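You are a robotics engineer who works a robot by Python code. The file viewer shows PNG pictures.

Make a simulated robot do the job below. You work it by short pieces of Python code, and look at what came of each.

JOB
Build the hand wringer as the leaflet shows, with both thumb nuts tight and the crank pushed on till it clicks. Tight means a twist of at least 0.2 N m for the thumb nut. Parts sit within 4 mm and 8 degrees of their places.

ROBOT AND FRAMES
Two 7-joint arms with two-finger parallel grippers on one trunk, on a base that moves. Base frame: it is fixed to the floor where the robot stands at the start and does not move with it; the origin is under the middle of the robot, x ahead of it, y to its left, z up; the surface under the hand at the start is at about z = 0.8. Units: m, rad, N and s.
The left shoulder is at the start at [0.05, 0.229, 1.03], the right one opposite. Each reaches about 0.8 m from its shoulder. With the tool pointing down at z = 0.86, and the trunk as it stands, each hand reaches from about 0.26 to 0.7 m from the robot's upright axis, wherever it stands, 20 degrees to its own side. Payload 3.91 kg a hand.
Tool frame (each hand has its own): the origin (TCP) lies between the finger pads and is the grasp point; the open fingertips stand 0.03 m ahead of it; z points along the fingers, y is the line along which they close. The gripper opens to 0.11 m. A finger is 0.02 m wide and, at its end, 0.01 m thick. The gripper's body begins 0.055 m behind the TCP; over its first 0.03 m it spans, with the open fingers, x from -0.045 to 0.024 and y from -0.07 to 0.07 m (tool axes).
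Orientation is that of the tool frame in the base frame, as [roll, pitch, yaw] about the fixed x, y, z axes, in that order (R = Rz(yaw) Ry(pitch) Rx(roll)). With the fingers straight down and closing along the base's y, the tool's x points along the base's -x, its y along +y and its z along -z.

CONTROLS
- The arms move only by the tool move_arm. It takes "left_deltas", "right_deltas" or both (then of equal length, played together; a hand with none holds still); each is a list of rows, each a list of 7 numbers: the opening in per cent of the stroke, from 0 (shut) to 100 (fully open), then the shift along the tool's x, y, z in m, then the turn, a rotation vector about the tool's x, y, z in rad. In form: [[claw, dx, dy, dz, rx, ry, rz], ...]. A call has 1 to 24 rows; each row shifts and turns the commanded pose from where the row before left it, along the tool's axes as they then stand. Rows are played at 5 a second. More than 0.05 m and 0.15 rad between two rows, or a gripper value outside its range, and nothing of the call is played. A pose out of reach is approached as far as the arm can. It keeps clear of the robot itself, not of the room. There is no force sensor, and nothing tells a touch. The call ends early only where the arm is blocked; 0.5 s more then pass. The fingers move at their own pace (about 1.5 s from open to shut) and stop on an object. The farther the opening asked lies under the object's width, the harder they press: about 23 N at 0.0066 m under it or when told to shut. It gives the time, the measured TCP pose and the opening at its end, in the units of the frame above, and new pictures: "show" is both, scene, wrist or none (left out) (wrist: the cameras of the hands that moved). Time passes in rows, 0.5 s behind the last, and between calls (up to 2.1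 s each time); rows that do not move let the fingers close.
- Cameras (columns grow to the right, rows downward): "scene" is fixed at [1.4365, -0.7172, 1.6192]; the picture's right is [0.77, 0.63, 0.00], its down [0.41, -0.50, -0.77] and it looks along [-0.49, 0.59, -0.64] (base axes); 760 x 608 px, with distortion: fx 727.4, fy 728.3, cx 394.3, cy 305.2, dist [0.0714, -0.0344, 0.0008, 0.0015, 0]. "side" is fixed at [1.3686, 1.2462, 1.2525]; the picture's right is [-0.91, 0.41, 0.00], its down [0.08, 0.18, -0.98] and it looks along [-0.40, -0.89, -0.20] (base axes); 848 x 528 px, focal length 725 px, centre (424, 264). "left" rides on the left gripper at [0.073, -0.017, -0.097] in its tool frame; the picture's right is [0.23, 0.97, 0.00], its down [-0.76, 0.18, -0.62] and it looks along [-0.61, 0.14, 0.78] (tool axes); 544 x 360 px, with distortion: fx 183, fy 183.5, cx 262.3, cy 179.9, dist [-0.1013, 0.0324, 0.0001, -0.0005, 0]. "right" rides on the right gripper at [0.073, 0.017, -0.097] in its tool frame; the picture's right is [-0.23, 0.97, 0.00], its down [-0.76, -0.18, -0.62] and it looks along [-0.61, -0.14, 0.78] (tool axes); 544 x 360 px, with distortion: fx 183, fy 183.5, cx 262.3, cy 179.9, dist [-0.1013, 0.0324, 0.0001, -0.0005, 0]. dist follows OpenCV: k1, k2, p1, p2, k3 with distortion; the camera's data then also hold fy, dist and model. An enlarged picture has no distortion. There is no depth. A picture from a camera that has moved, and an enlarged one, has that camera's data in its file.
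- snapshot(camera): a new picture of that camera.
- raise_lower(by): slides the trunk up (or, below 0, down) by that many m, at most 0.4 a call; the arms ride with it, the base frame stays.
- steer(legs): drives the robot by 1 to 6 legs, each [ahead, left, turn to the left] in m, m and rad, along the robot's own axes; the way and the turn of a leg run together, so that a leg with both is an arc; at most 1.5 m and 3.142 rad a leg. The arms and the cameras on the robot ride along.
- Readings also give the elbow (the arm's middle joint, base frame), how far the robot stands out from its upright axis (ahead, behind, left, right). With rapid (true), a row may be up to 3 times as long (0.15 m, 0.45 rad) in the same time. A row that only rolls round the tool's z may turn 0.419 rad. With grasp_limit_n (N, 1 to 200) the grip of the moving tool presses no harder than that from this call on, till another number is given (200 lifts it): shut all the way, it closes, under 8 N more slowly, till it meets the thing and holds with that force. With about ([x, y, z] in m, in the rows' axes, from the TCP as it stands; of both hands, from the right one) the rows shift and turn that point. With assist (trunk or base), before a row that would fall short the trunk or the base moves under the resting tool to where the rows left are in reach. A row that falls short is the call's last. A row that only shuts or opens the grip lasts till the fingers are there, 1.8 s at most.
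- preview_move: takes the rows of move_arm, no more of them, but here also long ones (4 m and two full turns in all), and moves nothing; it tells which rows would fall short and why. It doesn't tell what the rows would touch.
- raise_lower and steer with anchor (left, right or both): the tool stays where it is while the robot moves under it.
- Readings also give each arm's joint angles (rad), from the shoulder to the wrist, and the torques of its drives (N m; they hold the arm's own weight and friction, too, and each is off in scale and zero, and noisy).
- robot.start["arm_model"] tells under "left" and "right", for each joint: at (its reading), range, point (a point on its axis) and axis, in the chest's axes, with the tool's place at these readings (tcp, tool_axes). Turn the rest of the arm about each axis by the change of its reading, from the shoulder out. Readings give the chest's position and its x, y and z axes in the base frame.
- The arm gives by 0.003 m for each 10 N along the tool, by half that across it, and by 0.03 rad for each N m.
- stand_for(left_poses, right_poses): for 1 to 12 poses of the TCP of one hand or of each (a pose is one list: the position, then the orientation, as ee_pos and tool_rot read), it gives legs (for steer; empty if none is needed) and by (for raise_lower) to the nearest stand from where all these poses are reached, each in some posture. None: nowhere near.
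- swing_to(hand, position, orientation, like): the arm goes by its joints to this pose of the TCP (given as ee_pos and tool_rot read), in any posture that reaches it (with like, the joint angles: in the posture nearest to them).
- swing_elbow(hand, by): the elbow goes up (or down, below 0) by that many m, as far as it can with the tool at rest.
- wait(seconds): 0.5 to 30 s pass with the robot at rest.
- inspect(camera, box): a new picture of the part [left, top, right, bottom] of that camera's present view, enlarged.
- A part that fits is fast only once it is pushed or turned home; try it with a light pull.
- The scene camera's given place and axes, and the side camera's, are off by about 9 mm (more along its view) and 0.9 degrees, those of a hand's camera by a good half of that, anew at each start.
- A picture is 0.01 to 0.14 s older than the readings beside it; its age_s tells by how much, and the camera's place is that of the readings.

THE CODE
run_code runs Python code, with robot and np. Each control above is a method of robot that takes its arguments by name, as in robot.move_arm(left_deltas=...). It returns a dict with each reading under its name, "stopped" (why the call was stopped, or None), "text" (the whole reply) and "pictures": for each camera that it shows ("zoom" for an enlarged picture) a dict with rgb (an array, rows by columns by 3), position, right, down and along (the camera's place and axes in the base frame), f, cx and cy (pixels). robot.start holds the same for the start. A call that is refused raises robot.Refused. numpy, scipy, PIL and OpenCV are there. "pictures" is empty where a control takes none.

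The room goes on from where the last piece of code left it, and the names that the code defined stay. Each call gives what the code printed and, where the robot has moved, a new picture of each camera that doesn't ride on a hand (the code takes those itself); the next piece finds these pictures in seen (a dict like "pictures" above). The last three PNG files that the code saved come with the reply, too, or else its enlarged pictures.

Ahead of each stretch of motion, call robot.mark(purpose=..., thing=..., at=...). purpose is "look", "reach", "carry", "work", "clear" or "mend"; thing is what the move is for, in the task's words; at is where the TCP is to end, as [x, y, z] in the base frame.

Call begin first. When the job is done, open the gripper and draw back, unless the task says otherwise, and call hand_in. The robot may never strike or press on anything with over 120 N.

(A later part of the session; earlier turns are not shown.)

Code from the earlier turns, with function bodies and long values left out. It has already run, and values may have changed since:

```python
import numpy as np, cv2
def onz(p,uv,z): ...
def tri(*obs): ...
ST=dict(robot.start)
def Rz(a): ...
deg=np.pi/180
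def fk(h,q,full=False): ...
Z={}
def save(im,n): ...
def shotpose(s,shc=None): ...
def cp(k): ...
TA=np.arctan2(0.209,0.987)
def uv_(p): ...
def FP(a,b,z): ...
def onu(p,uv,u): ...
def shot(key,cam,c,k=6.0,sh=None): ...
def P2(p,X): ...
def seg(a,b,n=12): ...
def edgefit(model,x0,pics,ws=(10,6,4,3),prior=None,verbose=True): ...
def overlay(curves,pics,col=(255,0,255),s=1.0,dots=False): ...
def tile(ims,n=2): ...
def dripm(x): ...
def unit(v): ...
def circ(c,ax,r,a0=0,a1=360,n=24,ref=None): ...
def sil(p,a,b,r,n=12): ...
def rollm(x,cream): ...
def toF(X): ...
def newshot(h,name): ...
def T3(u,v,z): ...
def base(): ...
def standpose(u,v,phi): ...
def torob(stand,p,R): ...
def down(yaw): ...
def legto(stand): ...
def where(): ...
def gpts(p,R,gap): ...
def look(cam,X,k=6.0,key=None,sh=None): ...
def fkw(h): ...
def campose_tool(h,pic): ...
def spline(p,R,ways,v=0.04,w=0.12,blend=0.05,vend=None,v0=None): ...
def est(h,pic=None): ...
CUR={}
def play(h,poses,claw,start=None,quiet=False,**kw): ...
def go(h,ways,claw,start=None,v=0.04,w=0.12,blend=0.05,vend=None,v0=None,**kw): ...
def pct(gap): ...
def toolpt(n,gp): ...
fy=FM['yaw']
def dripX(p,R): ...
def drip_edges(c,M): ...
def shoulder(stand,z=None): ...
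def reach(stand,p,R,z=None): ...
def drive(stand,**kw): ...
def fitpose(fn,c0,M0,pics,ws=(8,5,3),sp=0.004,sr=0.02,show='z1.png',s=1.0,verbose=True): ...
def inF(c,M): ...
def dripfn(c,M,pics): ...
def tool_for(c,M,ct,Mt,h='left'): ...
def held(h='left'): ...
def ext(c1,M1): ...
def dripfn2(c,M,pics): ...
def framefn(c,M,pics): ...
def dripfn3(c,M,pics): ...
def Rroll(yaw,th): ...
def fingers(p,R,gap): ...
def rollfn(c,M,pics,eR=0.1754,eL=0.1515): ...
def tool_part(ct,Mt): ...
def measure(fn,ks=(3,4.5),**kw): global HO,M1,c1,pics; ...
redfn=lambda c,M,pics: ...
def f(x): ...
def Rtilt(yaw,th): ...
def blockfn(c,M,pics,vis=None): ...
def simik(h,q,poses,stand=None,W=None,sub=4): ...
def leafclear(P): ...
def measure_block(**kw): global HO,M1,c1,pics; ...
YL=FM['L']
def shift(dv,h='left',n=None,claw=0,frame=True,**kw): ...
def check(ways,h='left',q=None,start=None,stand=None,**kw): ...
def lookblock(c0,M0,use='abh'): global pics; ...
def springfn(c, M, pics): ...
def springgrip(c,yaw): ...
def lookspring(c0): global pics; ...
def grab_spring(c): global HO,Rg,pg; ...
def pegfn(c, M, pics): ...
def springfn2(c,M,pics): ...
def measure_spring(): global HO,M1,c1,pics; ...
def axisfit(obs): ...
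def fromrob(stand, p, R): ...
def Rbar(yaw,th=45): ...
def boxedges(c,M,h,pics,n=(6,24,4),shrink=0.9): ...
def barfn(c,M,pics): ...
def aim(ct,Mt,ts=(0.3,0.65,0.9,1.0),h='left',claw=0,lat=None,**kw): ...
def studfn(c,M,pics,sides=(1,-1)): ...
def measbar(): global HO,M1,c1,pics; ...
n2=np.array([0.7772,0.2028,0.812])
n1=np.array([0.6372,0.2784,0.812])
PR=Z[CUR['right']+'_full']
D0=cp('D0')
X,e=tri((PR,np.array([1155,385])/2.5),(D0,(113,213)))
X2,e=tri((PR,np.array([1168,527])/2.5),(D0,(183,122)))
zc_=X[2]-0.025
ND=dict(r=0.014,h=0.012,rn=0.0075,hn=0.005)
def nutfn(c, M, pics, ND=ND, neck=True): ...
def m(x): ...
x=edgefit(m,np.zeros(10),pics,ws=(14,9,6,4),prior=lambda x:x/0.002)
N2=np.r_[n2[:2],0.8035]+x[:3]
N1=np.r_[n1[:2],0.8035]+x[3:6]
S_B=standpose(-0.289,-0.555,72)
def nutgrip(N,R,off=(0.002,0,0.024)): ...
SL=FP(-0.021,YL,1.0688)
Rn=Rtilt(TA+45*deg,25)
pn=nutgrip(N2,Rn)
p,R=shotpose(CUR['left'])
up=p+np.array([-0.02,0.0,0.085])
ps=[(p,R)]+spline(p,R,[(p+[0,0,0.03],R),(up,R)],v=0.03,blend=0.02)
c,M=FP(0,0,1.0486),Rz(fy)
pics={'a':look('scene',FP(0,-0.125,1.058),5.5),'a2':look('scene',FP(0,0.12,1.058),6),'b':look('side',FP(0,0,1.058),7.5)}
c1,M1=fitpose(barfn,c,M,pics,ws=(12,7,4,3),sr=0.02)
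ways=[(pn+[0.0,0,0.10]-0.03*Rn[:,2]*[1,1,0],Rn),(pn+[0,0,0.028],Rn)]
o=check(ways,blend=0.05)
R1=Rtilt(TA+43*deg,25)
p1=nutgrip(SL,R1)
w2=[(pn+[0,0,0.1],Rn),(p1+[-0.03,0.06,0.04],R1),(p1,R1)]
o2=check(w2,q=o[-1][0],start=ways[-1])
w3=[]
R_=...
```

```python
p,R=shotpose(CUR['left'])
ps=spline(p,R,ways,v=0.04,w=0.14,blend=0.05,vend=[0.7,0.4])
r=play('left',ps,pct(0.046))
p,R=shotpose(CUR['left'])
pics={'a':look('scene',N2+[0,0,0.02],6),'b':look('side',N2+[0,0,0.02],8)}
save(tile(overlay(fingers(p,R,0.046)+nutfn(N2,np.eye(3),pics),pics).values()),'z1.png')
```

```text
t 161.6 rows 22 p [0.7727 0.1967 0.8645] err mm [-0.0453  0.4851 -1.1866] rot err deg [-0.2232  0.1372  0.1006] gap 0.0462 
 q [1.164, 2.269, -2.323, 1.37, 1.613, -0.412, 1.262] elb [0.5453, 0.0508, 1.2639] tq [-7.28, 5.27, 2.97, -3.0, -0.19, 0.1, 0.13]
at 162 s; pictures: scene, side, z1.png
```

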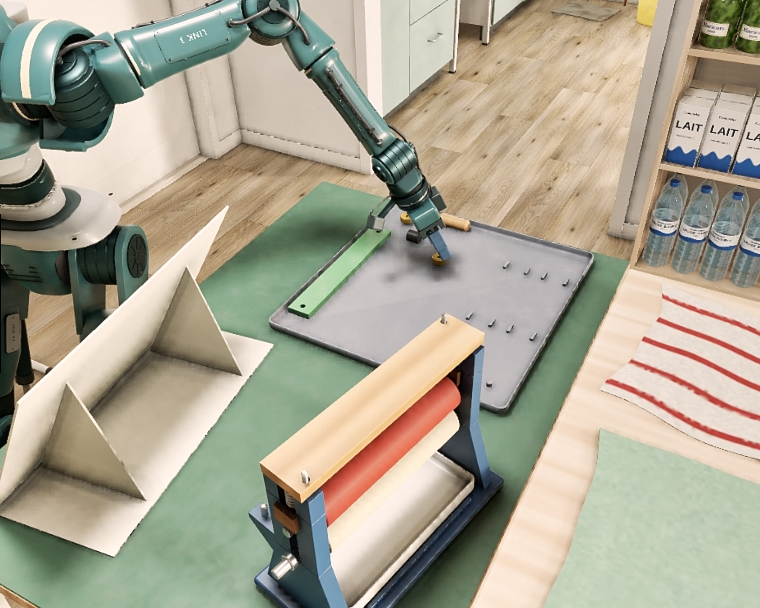

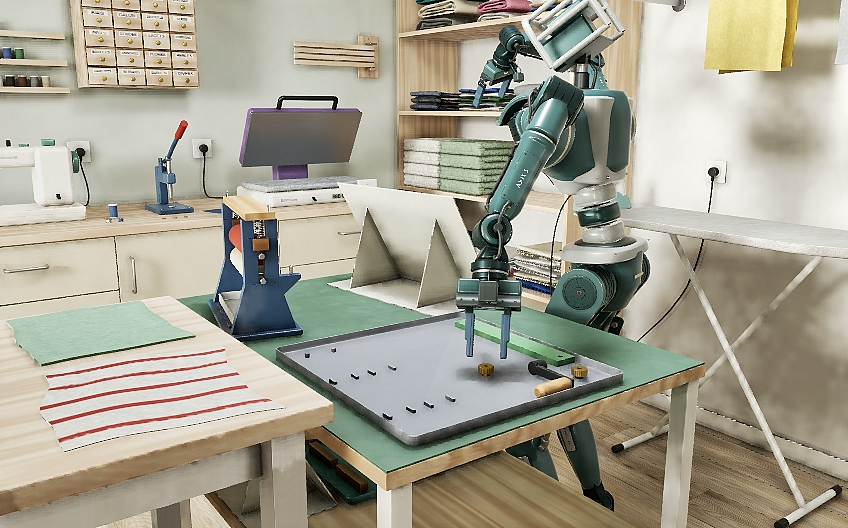

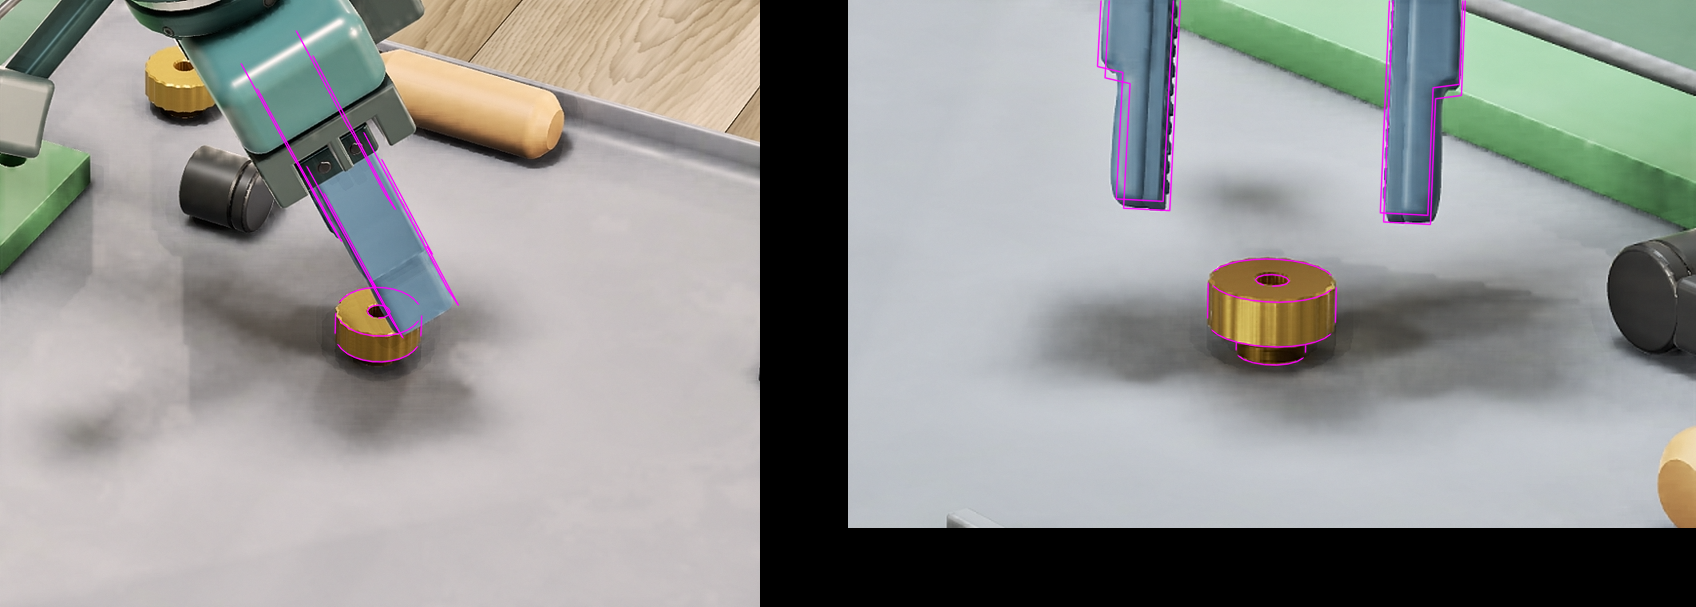

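```python
p,R=shotpose(CUR['left'])
tg=pn+[0,0,0.0003]
r=play('left',[(p+(tg-p)*t,Rn) for t in (0.35,0.7,0.9,1.0)],[pct(g) for g in(0.044,0.041,0.038,0.036)])
p,R=shotpose(CUR['left']);print('nut in tool',R.T@(N2+[0,0,0.0114]-p))
d=R.T@(N2+[0,0,0.0114]-p)
if abs(d[1])<0.002 and abs(p[2]-tg[2])<0.002:
    r=play('left',[(p+R@[0,d[1]*0.7,0],R)],0)
    p,R=shotpose(CUR['left']);dd=R.T@(N2-p);dd[1]=0;HO=(dd,R.T.copy())
pics={'a':look('scene',N2+[0,0,0.012],10),'b':look('side',N2+[0,0,0.012],14)}
save(tile(overlay(fingers(p,R,ST['left_finger_gap'])+nutfn(N2,np.eye(3),pics),pics,dots=True).values()),'z1.png')
```

```text
t 163.0 rows 4 p [0.7725 0.1952 0.8387] err mm [-0.2054 -0.9891  0.6923] rot err deg [ 0.022  -0.2649  0.0944] gap 0.0356 
 q [1.229, 2.213, -2.428, 1.325, 1.566, -0.356, 1.337] elb [0.559, 0.0472, 1.245] tq [-6.22, 4.29, 2.11, -3.37, -0.07, 0.03, 0.03]
nut in tool [0.0016 0.0004 0.0253]
t 163.6 rows 1 p [0.7715 0.1963 0.839 ] err mm [-0.7515  0.8788  0.2568] rot err deg [0.0494 0.0229 0.0037] gap 0.0256 
 q [1.227, 2.217, -2.426, 1.326, 1.569, -0.358, 1.332] elb [0.5594, 0.0484, 1.247] tq [-6.54, 5.08, 2.3, -3.43, -0.08, 0.11, 0.05]
at 164 s; pictures: scene, side, z1.png
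```

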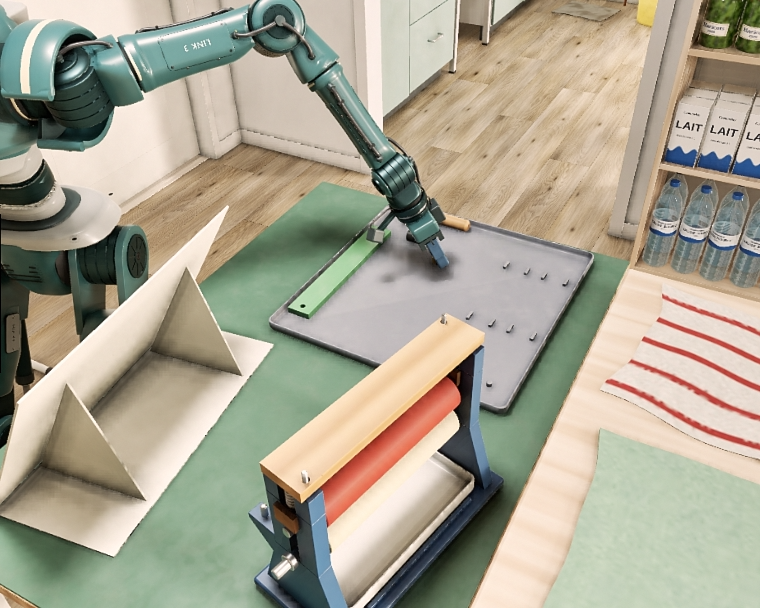

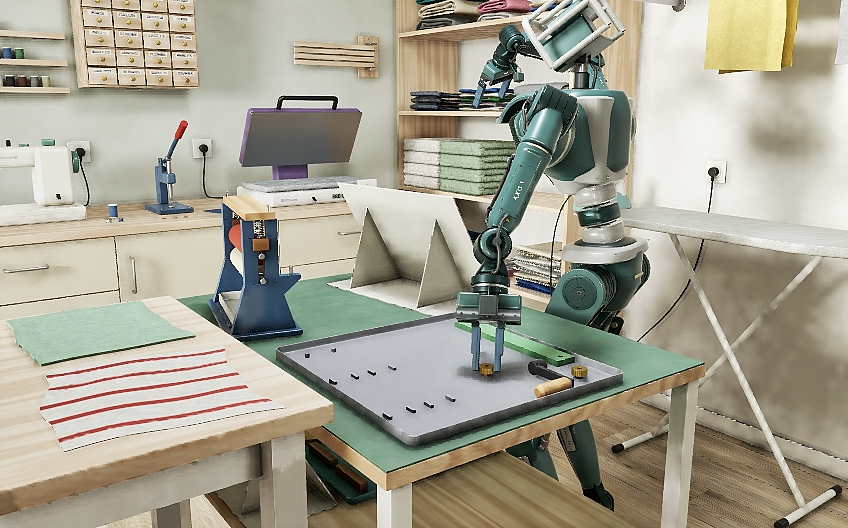

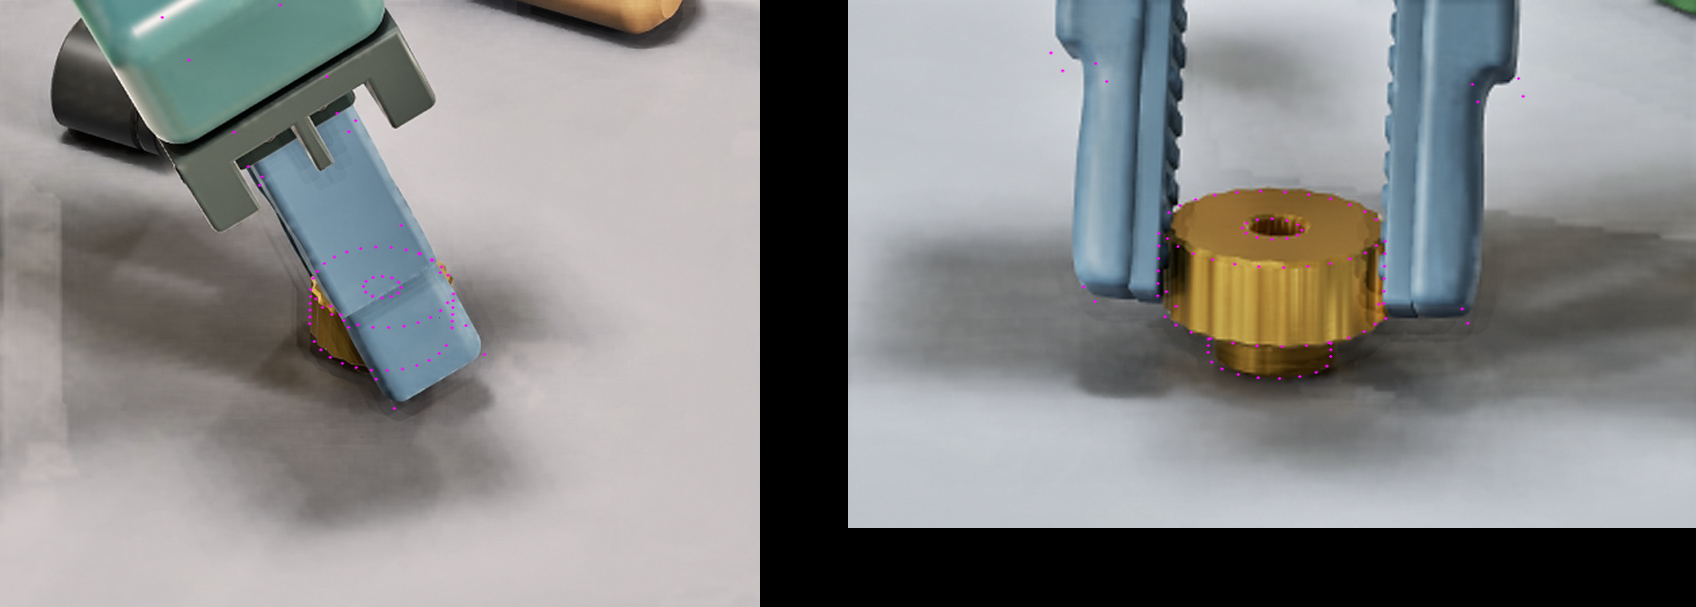

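```python
p,R=shotpose(CUR['left'])
Mn=Rz(-2*deg)
pt,Rt=tool_part(SL+[0,0,0.008],Mn)
robot.mark(purpose='carry',thing='thumb nut',at=list(map(float,(pt-[0,0,0.012]).round(3))))
ways=[(p+[0.01,-0.01,0.11],R),(pt+[-0.04,0.06,0.035],Rt),(pt+[0,0,0.015],Rt),(pt,Rt)]
o=check(ways,blend=[0.07,0.05,0.01])
r=go('left',ways,0,v=0.04,w=0.12,blend=[0.07,0.05,0.01],v0=[0.3,0.6],vend=[0.7,0.45,0.25])
def measnut(S,ks=(11,16),hand=True,ws=(22,12,7,4)):
    global HO,c1,M1,pics
    c,M=held();pics={'a':look('scene',c+[0,0,0.004],ks[0]),'b':look('side',c+[0,0,0.004],ks[1])}
    c1,M1=fitpose(nutfn,c,M,pics,ws=ws,sp=0.002,sr=0.01,show=None,verbose=False);p,R=shotpose(CUR['left']);HO=(R.T@(c1-p),R.T@M1)
    print('nut-stud mm (frame axes)',(Rz(-fy)@(c1-S)*1e3).round(2),'axis',M1[:,2].round(3),'in tool',HO[0])
    ov=list(overlay(nutfn(c1,M1,pics)+[(k,C) for k,P in pics.items() for C in sil(P,S-[0,0,0.012],S-[0,0,0.001],0.003,6)],pics,dots=True).values())
    save(tile(ov),'z1.png')
measnut(SL)
```

```text
leaf clear 0.157 ik err 0.0 limit margin [0.49 0.18 0.18 0.64 1.01 0.58 1.57] end q [-0.66  2.02  0.08  0.69  1.85 -1.36  1.33] elbow [ 0.715 -0.173  1.297]
t 167.9 rows 19 p [ 1.0536 -0.1844  1.1119] err mm [ 0.8498 -2.9628 -0.1905] rot err deg [ 0.0692 -0.0845 -0.1921] gap 0.0256 
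 q [-0.672, 2.014, 0.126, 0.693, 1.815, -1.368, 1.333] elb [0.7167, -0.1736, 1.2938] tq [7.75, 11.63, 2.68, -3.99, -0.33, 0.05, 0.04]
nut-stud mm (frame axes) [ 0.95 -2.81  7.24] axis [0.001 0.014 1.   ] in tool [0.0071 0.0001 0.0363]
at 168 s; pictures: scene, side, z1.png
```

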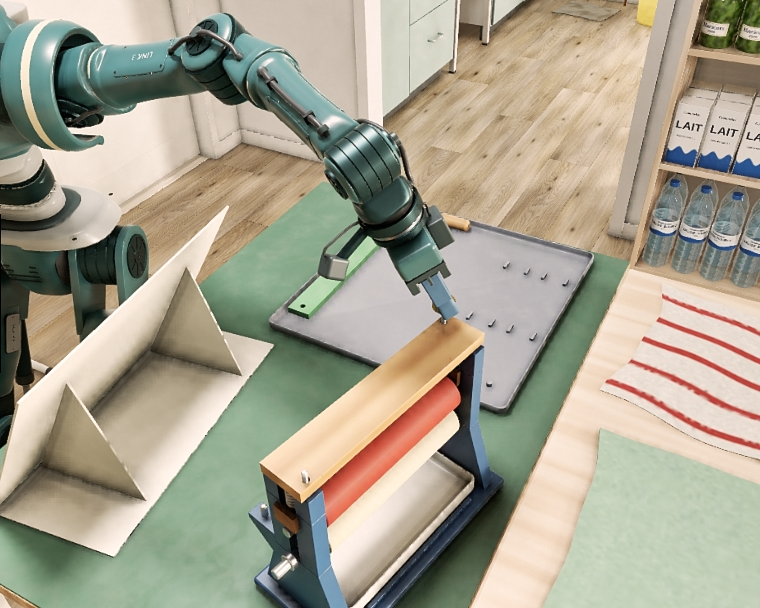

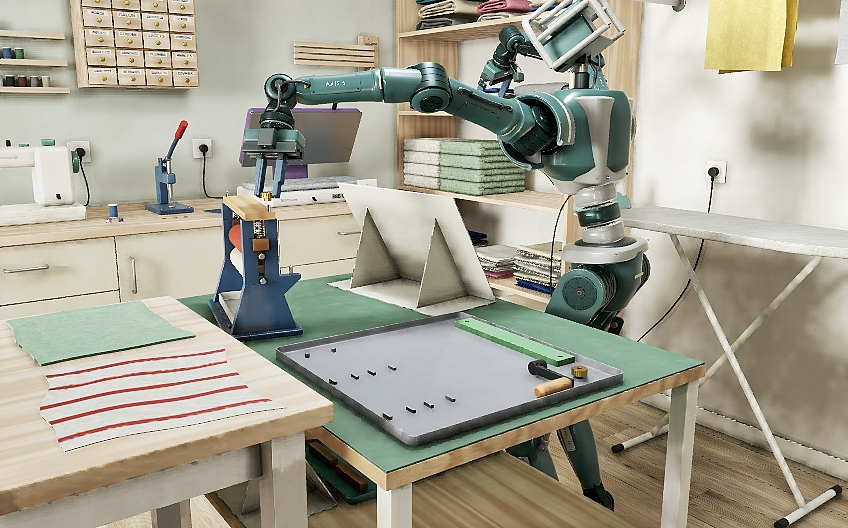

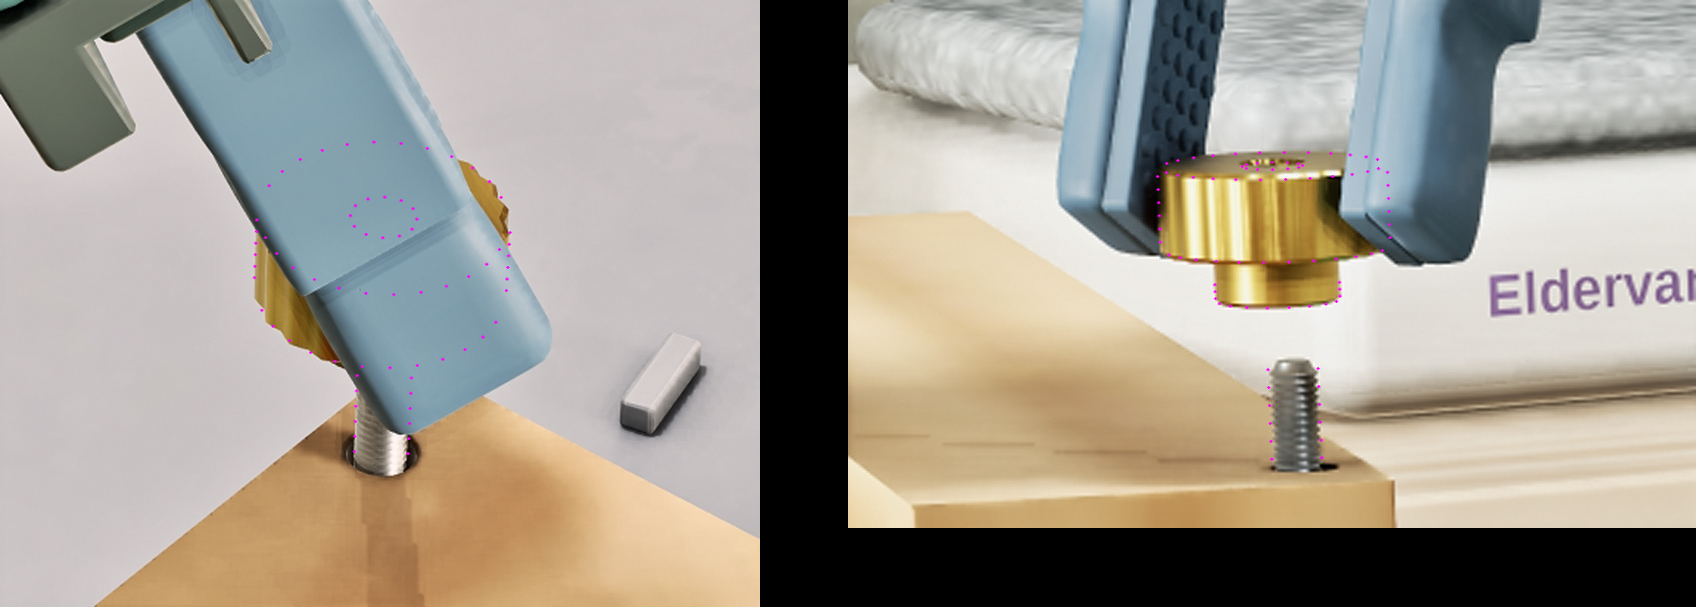

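```python
r=shift([[-0.0005,0.0014,-0.002],[-0.0008,0.0024,-0.004],[-0.0008,0.0024,-0.0052]])
measnut(SL)
```

```text
t 169.0 rows 3 p [ 1.0528 -0.1828  1.1055] err mm [-0.1499 -0.8651 -1.1052] rot err deg [ 0.0507  0.0751 -0.0017] gap 0.0256 
 q [-0.674, 2.005, 0.122, 0.703, 1.812, -1.358, 1.34] elb [0.7184, -0.1734, 1.295] tq [8.21, 11.4, 2.53, -3.58, -0.38, 0.16, 0.09]
nut-stud mm (frame axes) [ 0.67 -1.63  1.6 ] axis [0.005 0.012 1.   ] in tool [ 0.0068 -0.0007  0.0357]
at 169 s; pictures: scene, side, z1.png
```

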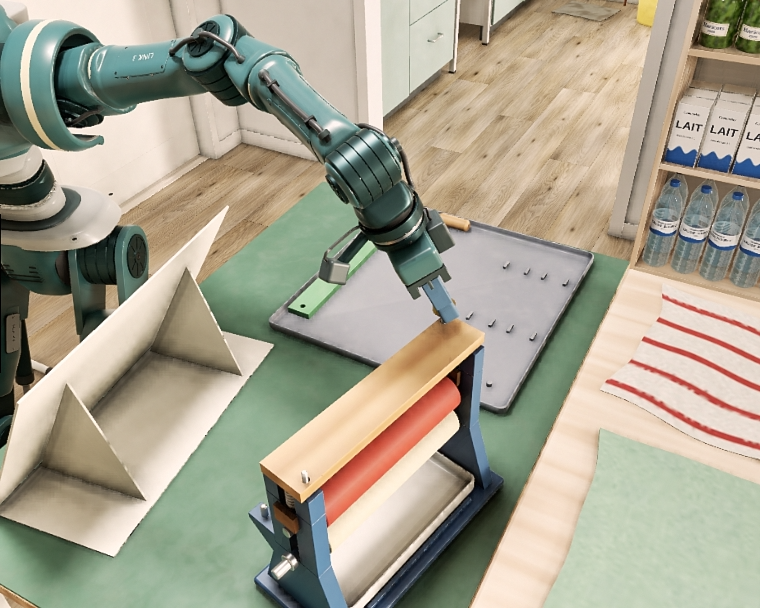

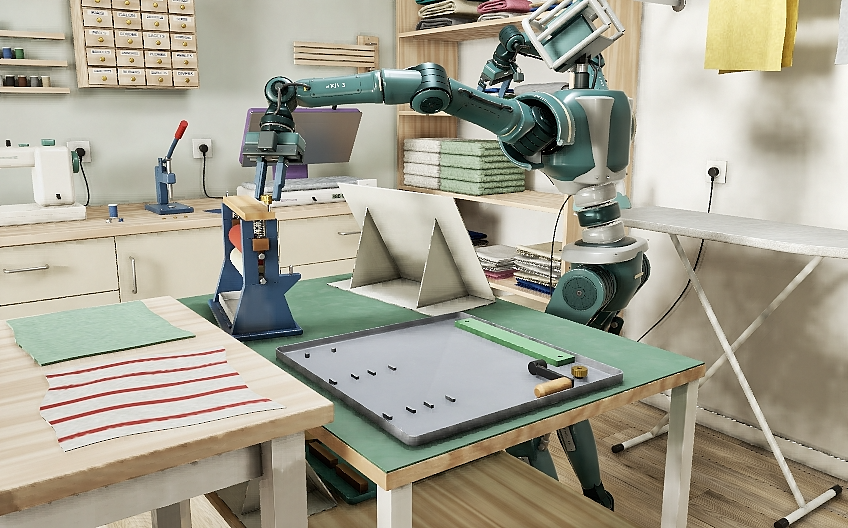

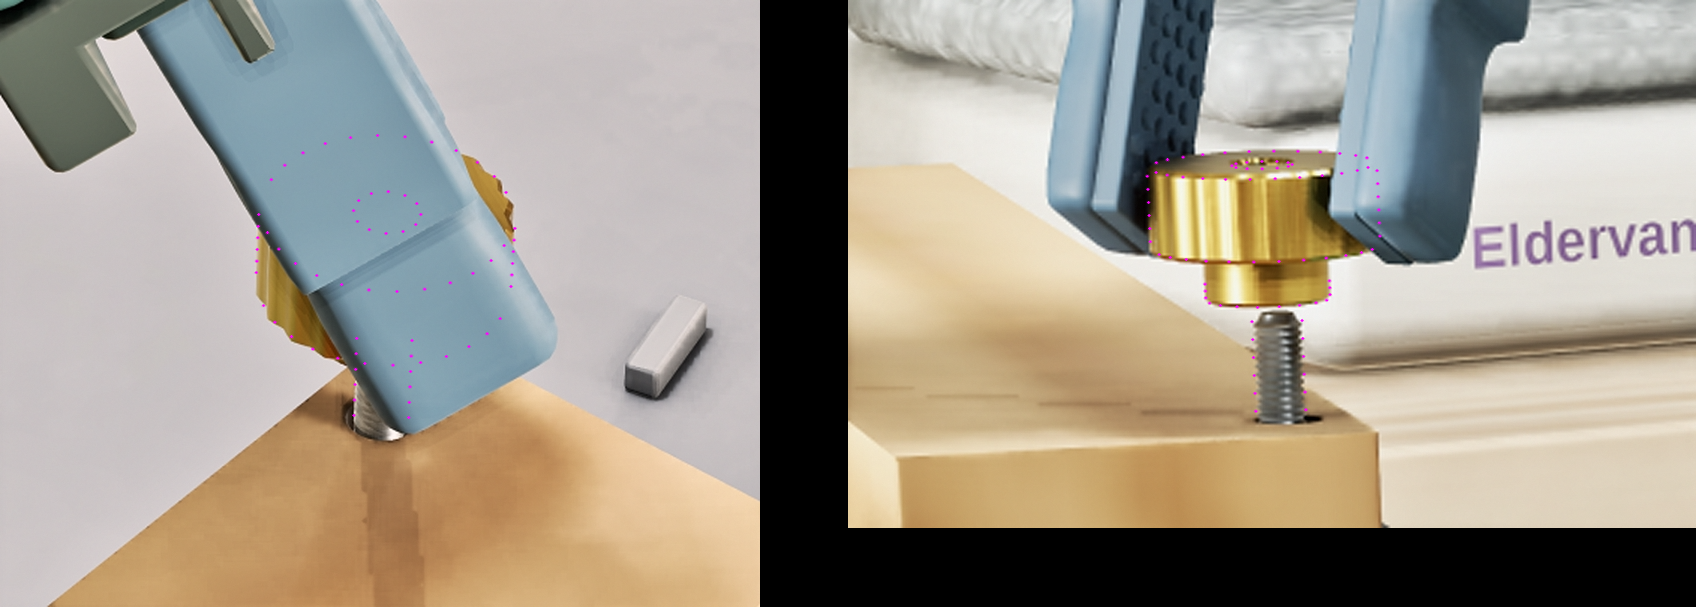

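```python
r=shift([[-0.0007,0.0017,-0.0005],[-0.0007,0.0017,-0.002],[-0.0007,0.0017,-0.004]])
measnut(SL)
```

```text
t 170.0 rows 3 p [ 1.0522 -0.1802  1.101 ] err mm [ 0.103   0.8708 -0.5189] rot err deg [-0.0239 -0.0054 -0.0272] gap 0.0256 
 q [-0.658, 1.995, 0.113, 0.719, 1.799, -1.353, 1.347] elb [0.7148, -0.1692, 1.2924] tq [7.79, 11.47, 2.78, -3.86, -0.45, -0.03, 0.06]
nut-stud mm (frame axes) [-0.14  0.6  -2.04] axis [0.006 0.013 1.   ] in tool [ 0.0067 -0.0007  0.0347]
at 170 s; pictures: scene, side, z1.png
```

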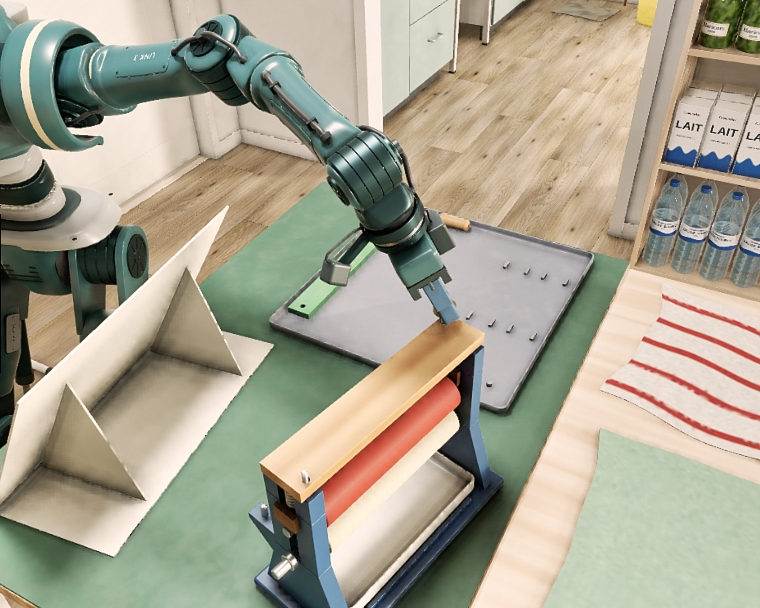

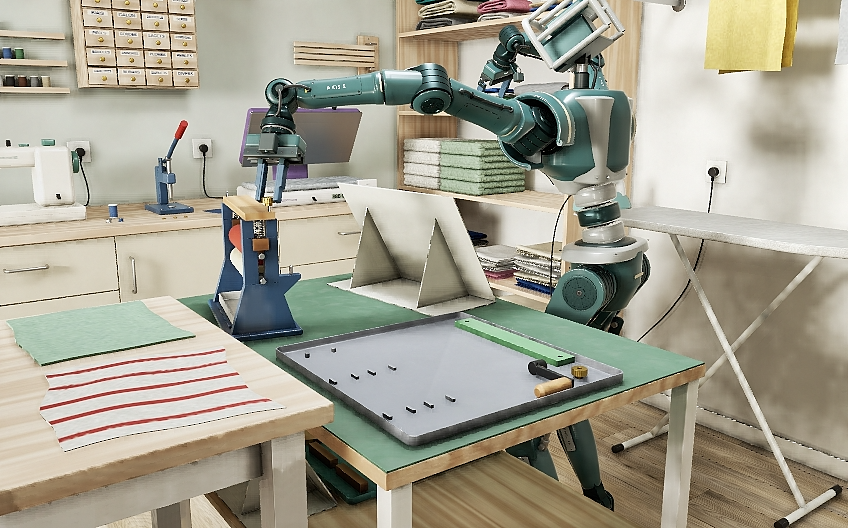

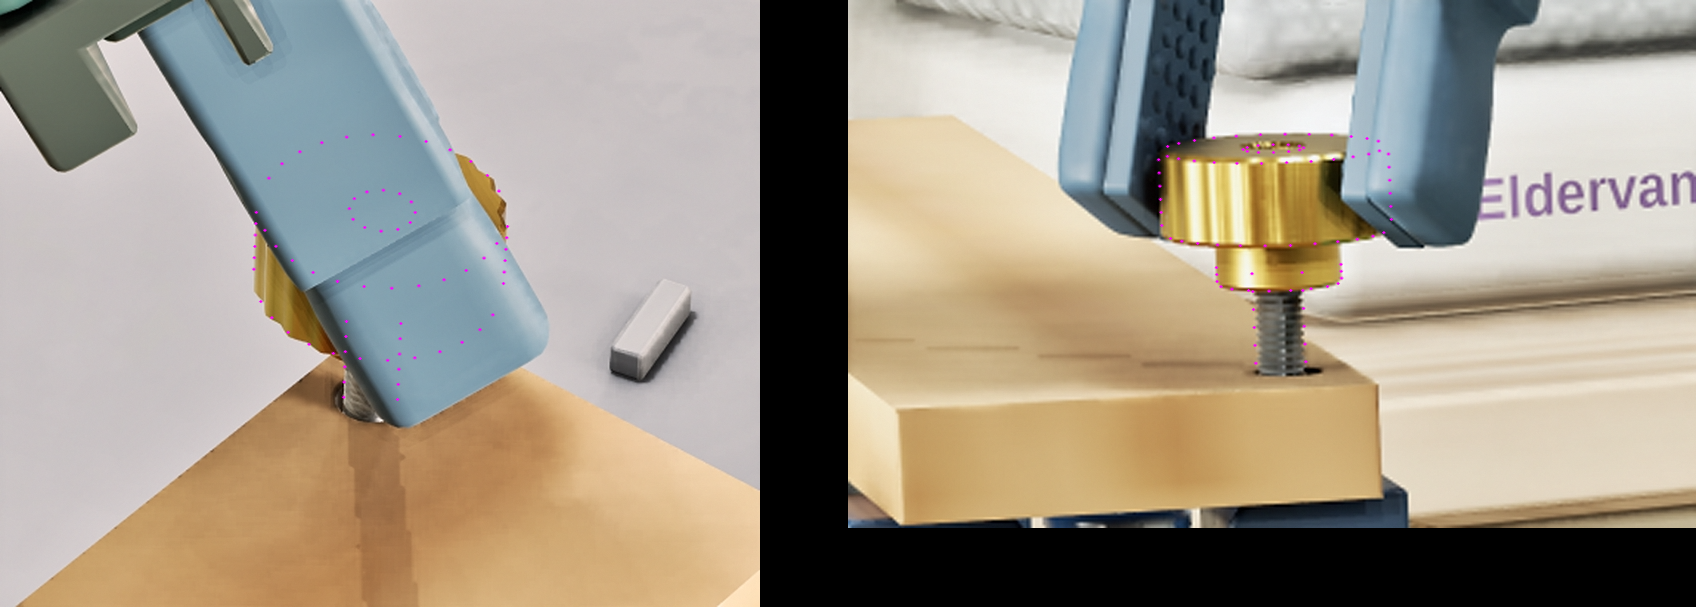

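```python
def force(h='left',tq0=None):
    c,th=base();Rb=Rz(th);x,X,P,Ax=fk(h,np.array(ST[h+'_joint angles']),True)
    J=np.r_[np.cross(Ax,x-P).T,Ax.T];d=np.array(ST[h+'_joint torques'])-tq0
    F=np.linalg.lstsq(J[:3].T[:6],-d[:6],rcond=None)[0];return Rb@F
TQ0=np.array([7.9,11.5,2.65,-3.8,-0.39,0.06,0.06])
r=shift([[0,-0.0003,-0.0015],[0,-0.0003,-0.003]])
measnut(SL);print('F',force('left',TQ0))
```

```text
t 170.8 rows 2 p [ 1.0518 -0.1803  1.099 ] err mm [-0.3625  0.1899  0.9657] rot err deg [-0.0363 -0.2167  0.0582] gap 0.0256 
 q [-0.651, 1.99, 0.108, 0.731, 1.794, -1.344, 1.356] elb [0.7165, -0.1661, 1.2896] tq [7.81, 10.71, 1.94, -3.7, -0.59, -0.38, 0.04]
nut-stud mm (frame axes) [-0.28  0.53 -5.38] axis [-0.004  0.016  1.   ] in tool [ 0.0072 -0.0008  0.036 ]
F [ 2.3244 -1.5587  0.0375]
at 171 s; pictures: scene, side, z1.png
```

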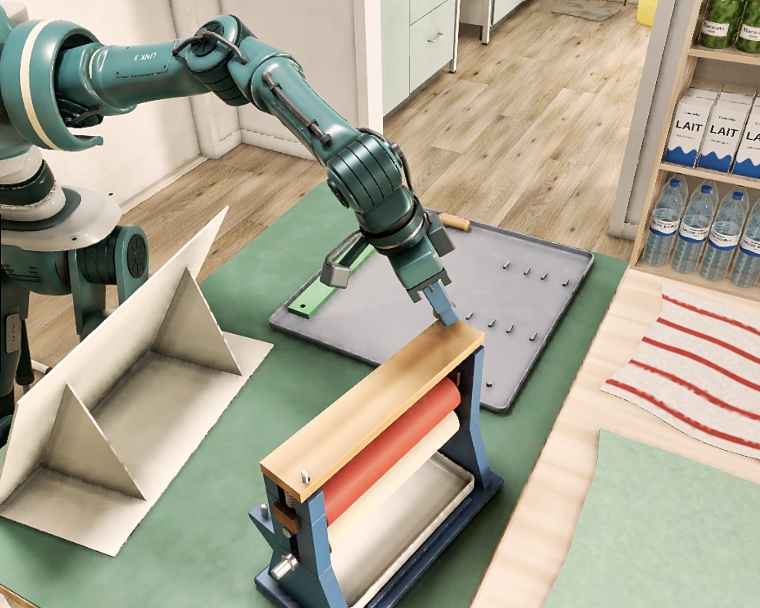

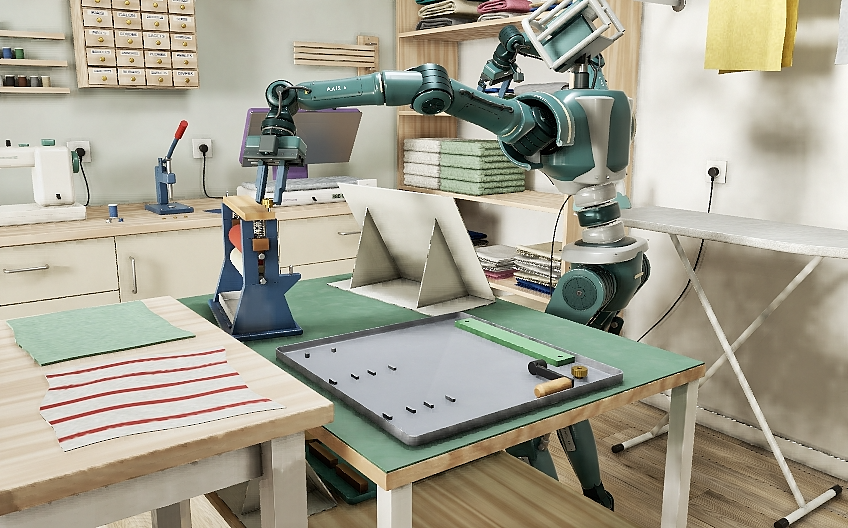

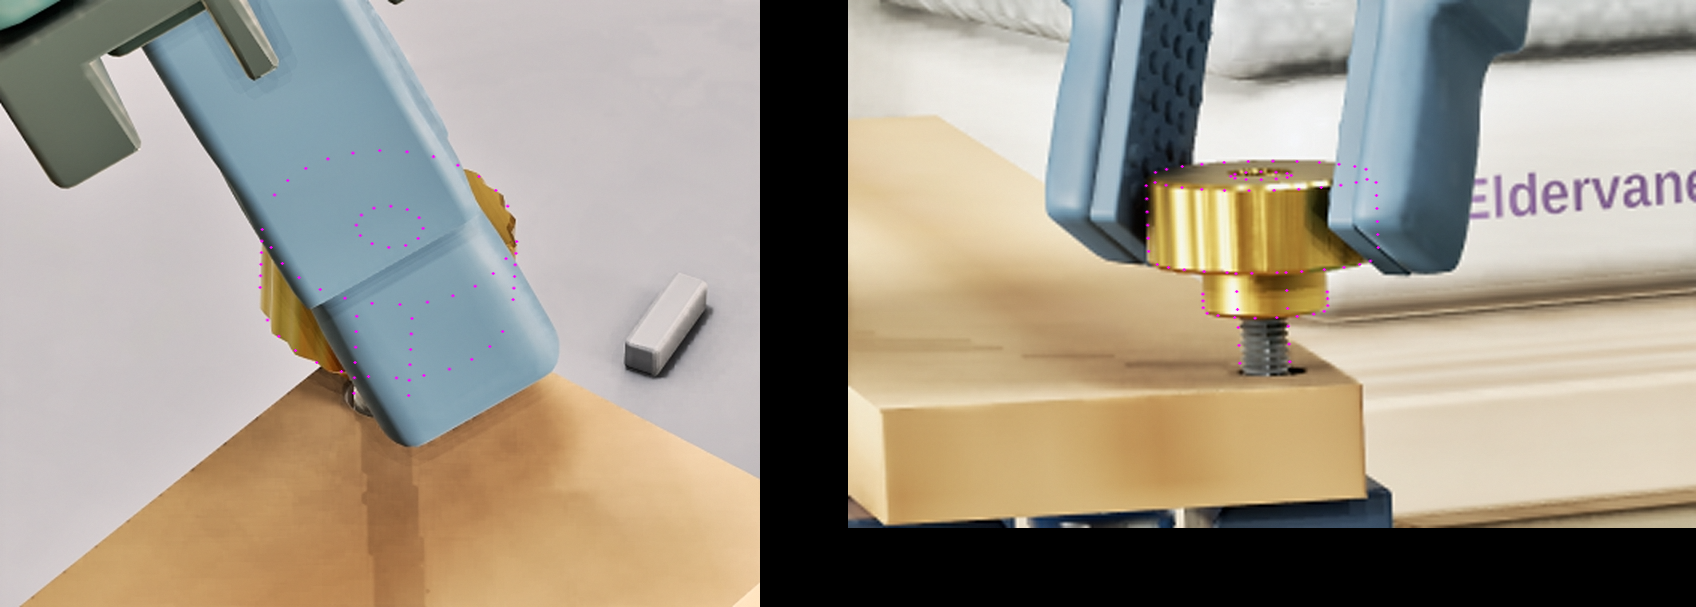

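```python
r=shift([[0.0002,-0.0004,-0.0015],[0.0002,-0.0004,-0.003]])
measnut(SL);print('F',force('left',TQ0))
```

```text
t 171.3 rows 2 p [ 1.052  -0.1815  1.0949] err mm [ 0.0238 -0.7974 -1.0817] rot err deg [-0.1336  0.1833  0.0016] gap 0.0256 
 q [-0.663, 1.988, 0.115, 0.73, 1.798, -1.34, 1.358] elb [0.7162, -0.1667, 1.2922] tq [6.97, 12.21, 2.44, -4.42, -0.62, -0.06, -0.02]
nut-stud mm (frame axes) [-0.05 -0.07 -8.79] axis [0.002 0.02  1.   ] in tool [ 0.0063 -0.0005  0.0356]
F [-0.5649 -0.7066 -0.6767]
at 171 s; pictures: scene, side, z1.png
```

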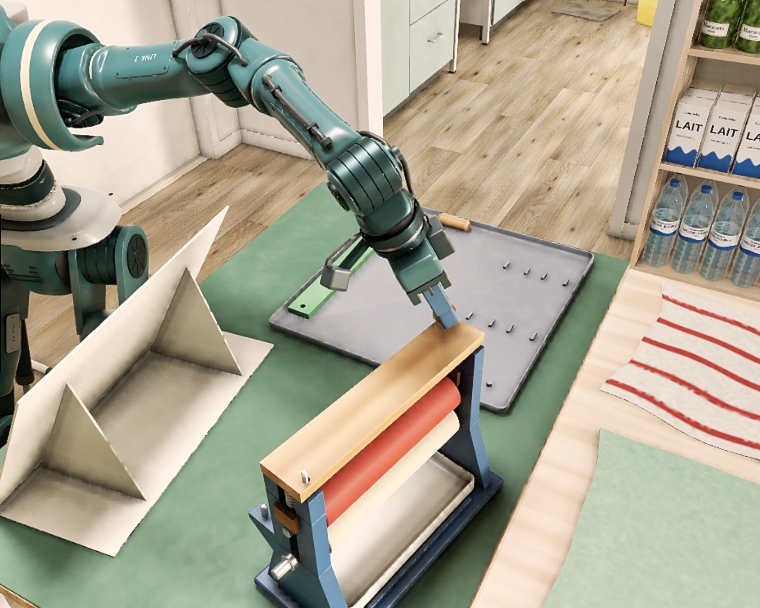

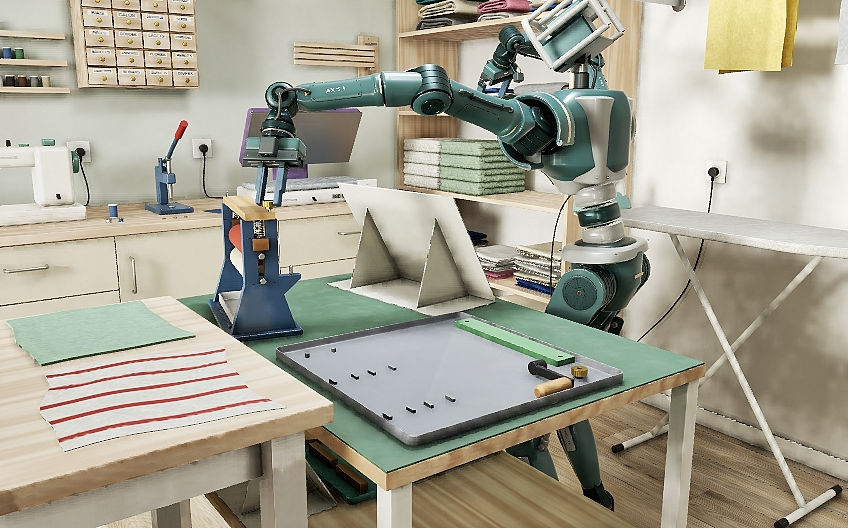

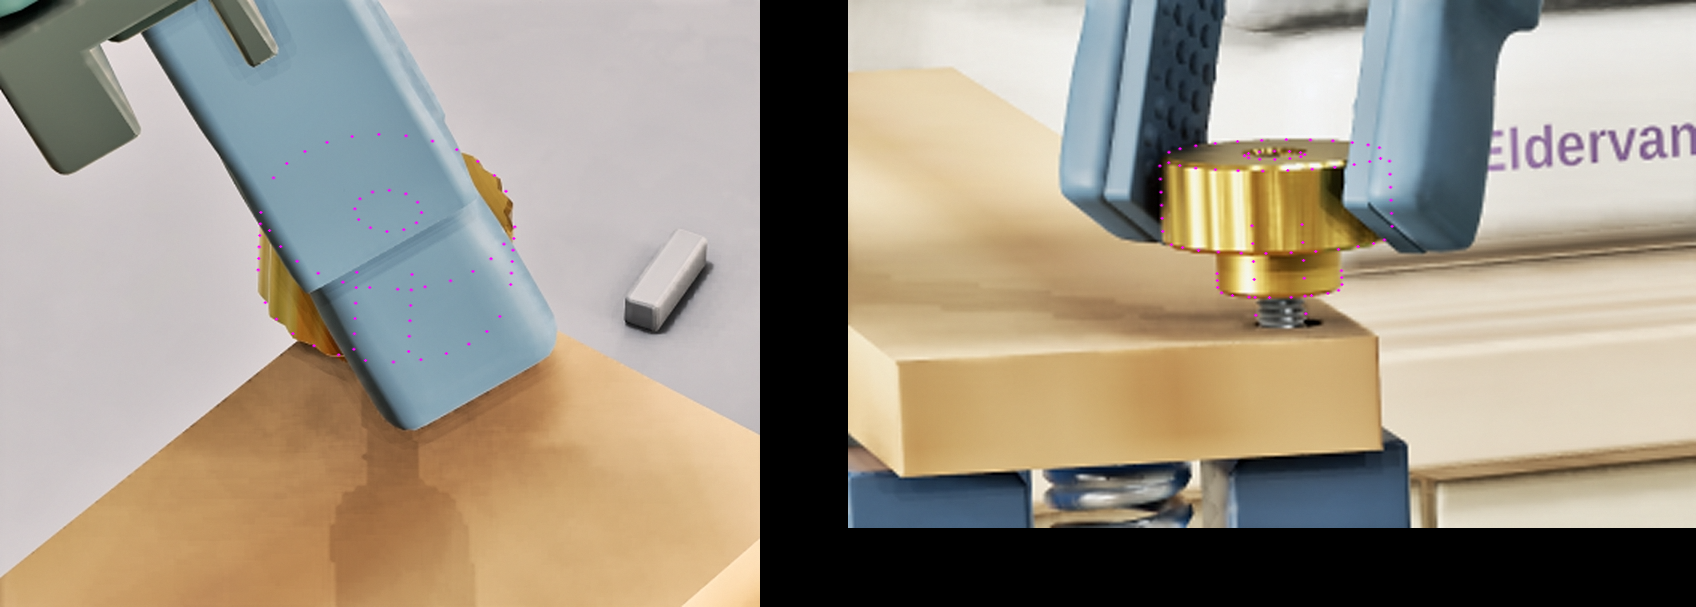

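```python
r=shift([[0,0,-0.0015],[0,0,-0.003]])
measnut(SL);print('F',force('left',TQ0))
```

```text
t 172.0 rows 2 p [ 1.0521 -0.1815  1.095 ] err mm [0.0274 0.0841 3.0403] rot err deg [ 0.0646 -0.0451 -0.0227] gap 0.0256 
 q [-0.679, 1.99, 0.122, 0.721, 1.803, -1.337, 1.354] elb [0.7131, -0.1675, 1.2899] tq [5.92, 10.09, 2.04, -3.28, -0.01, 0.07, 0.01]
nut-stud mm (frame axes) [-0.03 -0.11 -8.79] axis [0.    0.018 1.   ] in tool [ 0.0065 -0.0005  0.0356]
F [-1.2118 -0.0844  4.4596]
at 172 s; pictures: scene, side, z1.png
```

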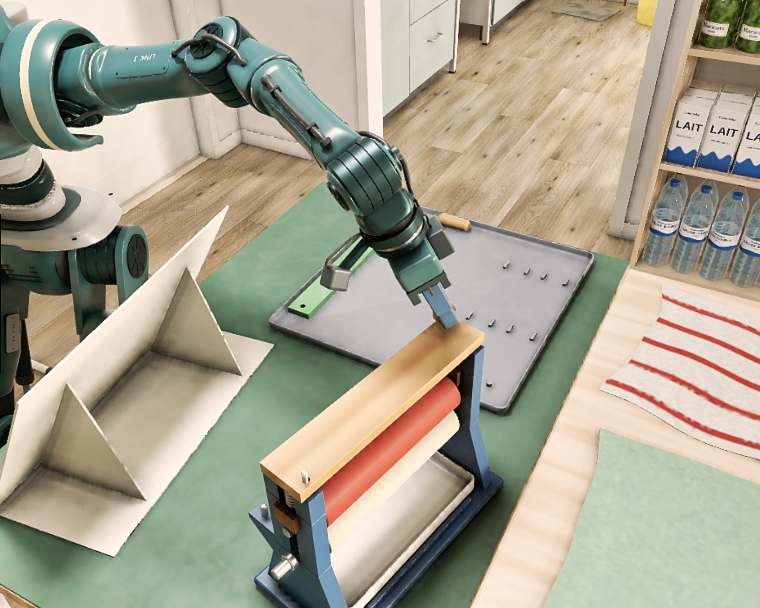

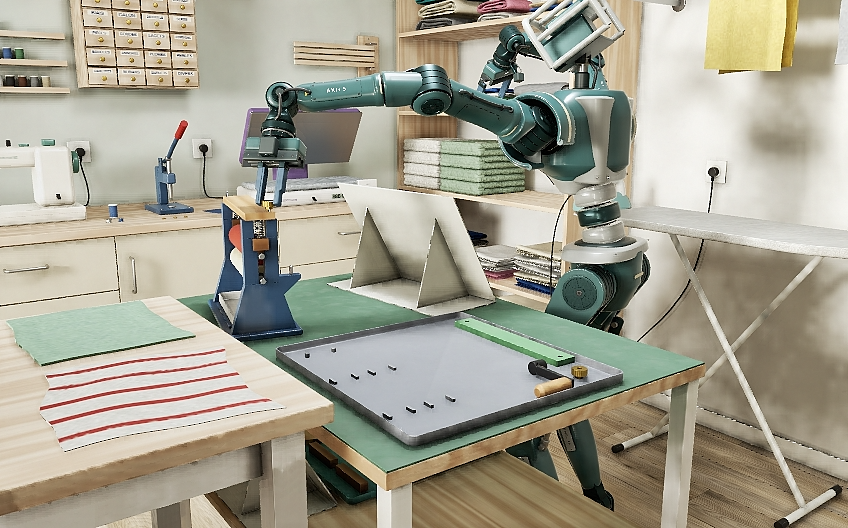

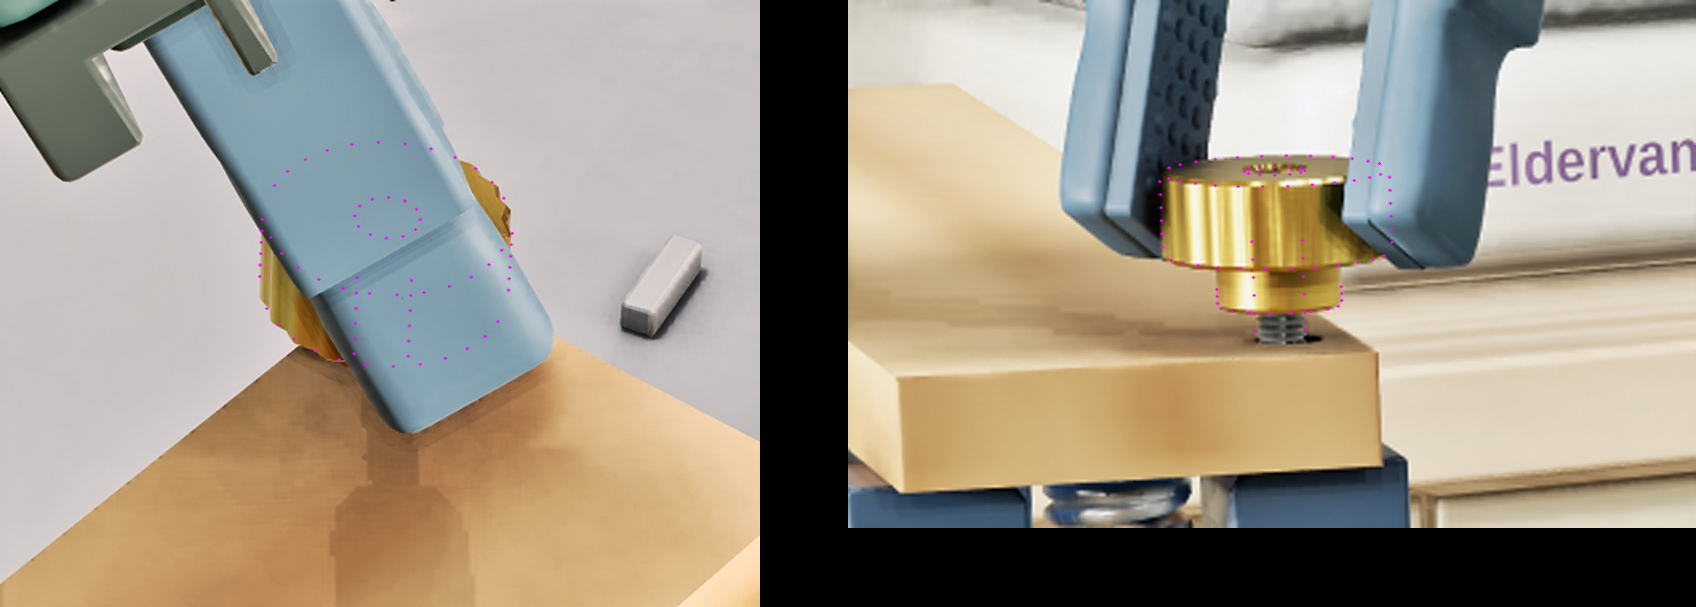

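```python
p,R=shotpose(CUR['left']);ho=np.array([0.0068,0,0.0357]);c=p+R@ho
ang=np.cumsum([0.4,0.7]+[1]*13+[0.7,0.4]);ang=-ang/ang[-1]*100*deg
ps=[(c+[0,0,0.0003*a/(100*deg)]-Rz(a)@R@ho,Rz(a)@R) for a in ang]
o=check(ps[3::4]+[ps[-1]])
robot.mark(purpose='work',thing='thumb nut',at=list(map(float,ps[-1][0].round(3))))
r=play('left',ps,0)
measnut(SL)
```

```text
leaf clear 0.11 ik err 0.0 limit margin [0.51 0.59 1.99 0.67 1.01 0.59 1.67] end q [ 0.43  1.58 -0.13  0.71  1.62 -1.42 -0.63] elbow [ 0.7   -0.086  1.211]
t 175.7 rows 17 p [ 1.0513 -0.1678  1.0952] err mm [ 0.1365 -0.1657  0.5184] rot err deg [ 0.1843  0.1835 -0.1269] gap 0.0256 
 q [0.585, 1.562, -0.223, 0.7, 1.55, -1.447, -0.637] elb [0.7044, -0.0872, 1.2083] tq [3.73, 11.82, 2.97, 0.62, -0.15, -0.18, 0.0]
nut-stud mm (frame axes) [-0.11 -0.12 -9.12] axis [0.008 0.024 1.   ] in tool [0.0066 0.0003 0.0361]
at 176 s; pictures: scene, side, z1.png
```

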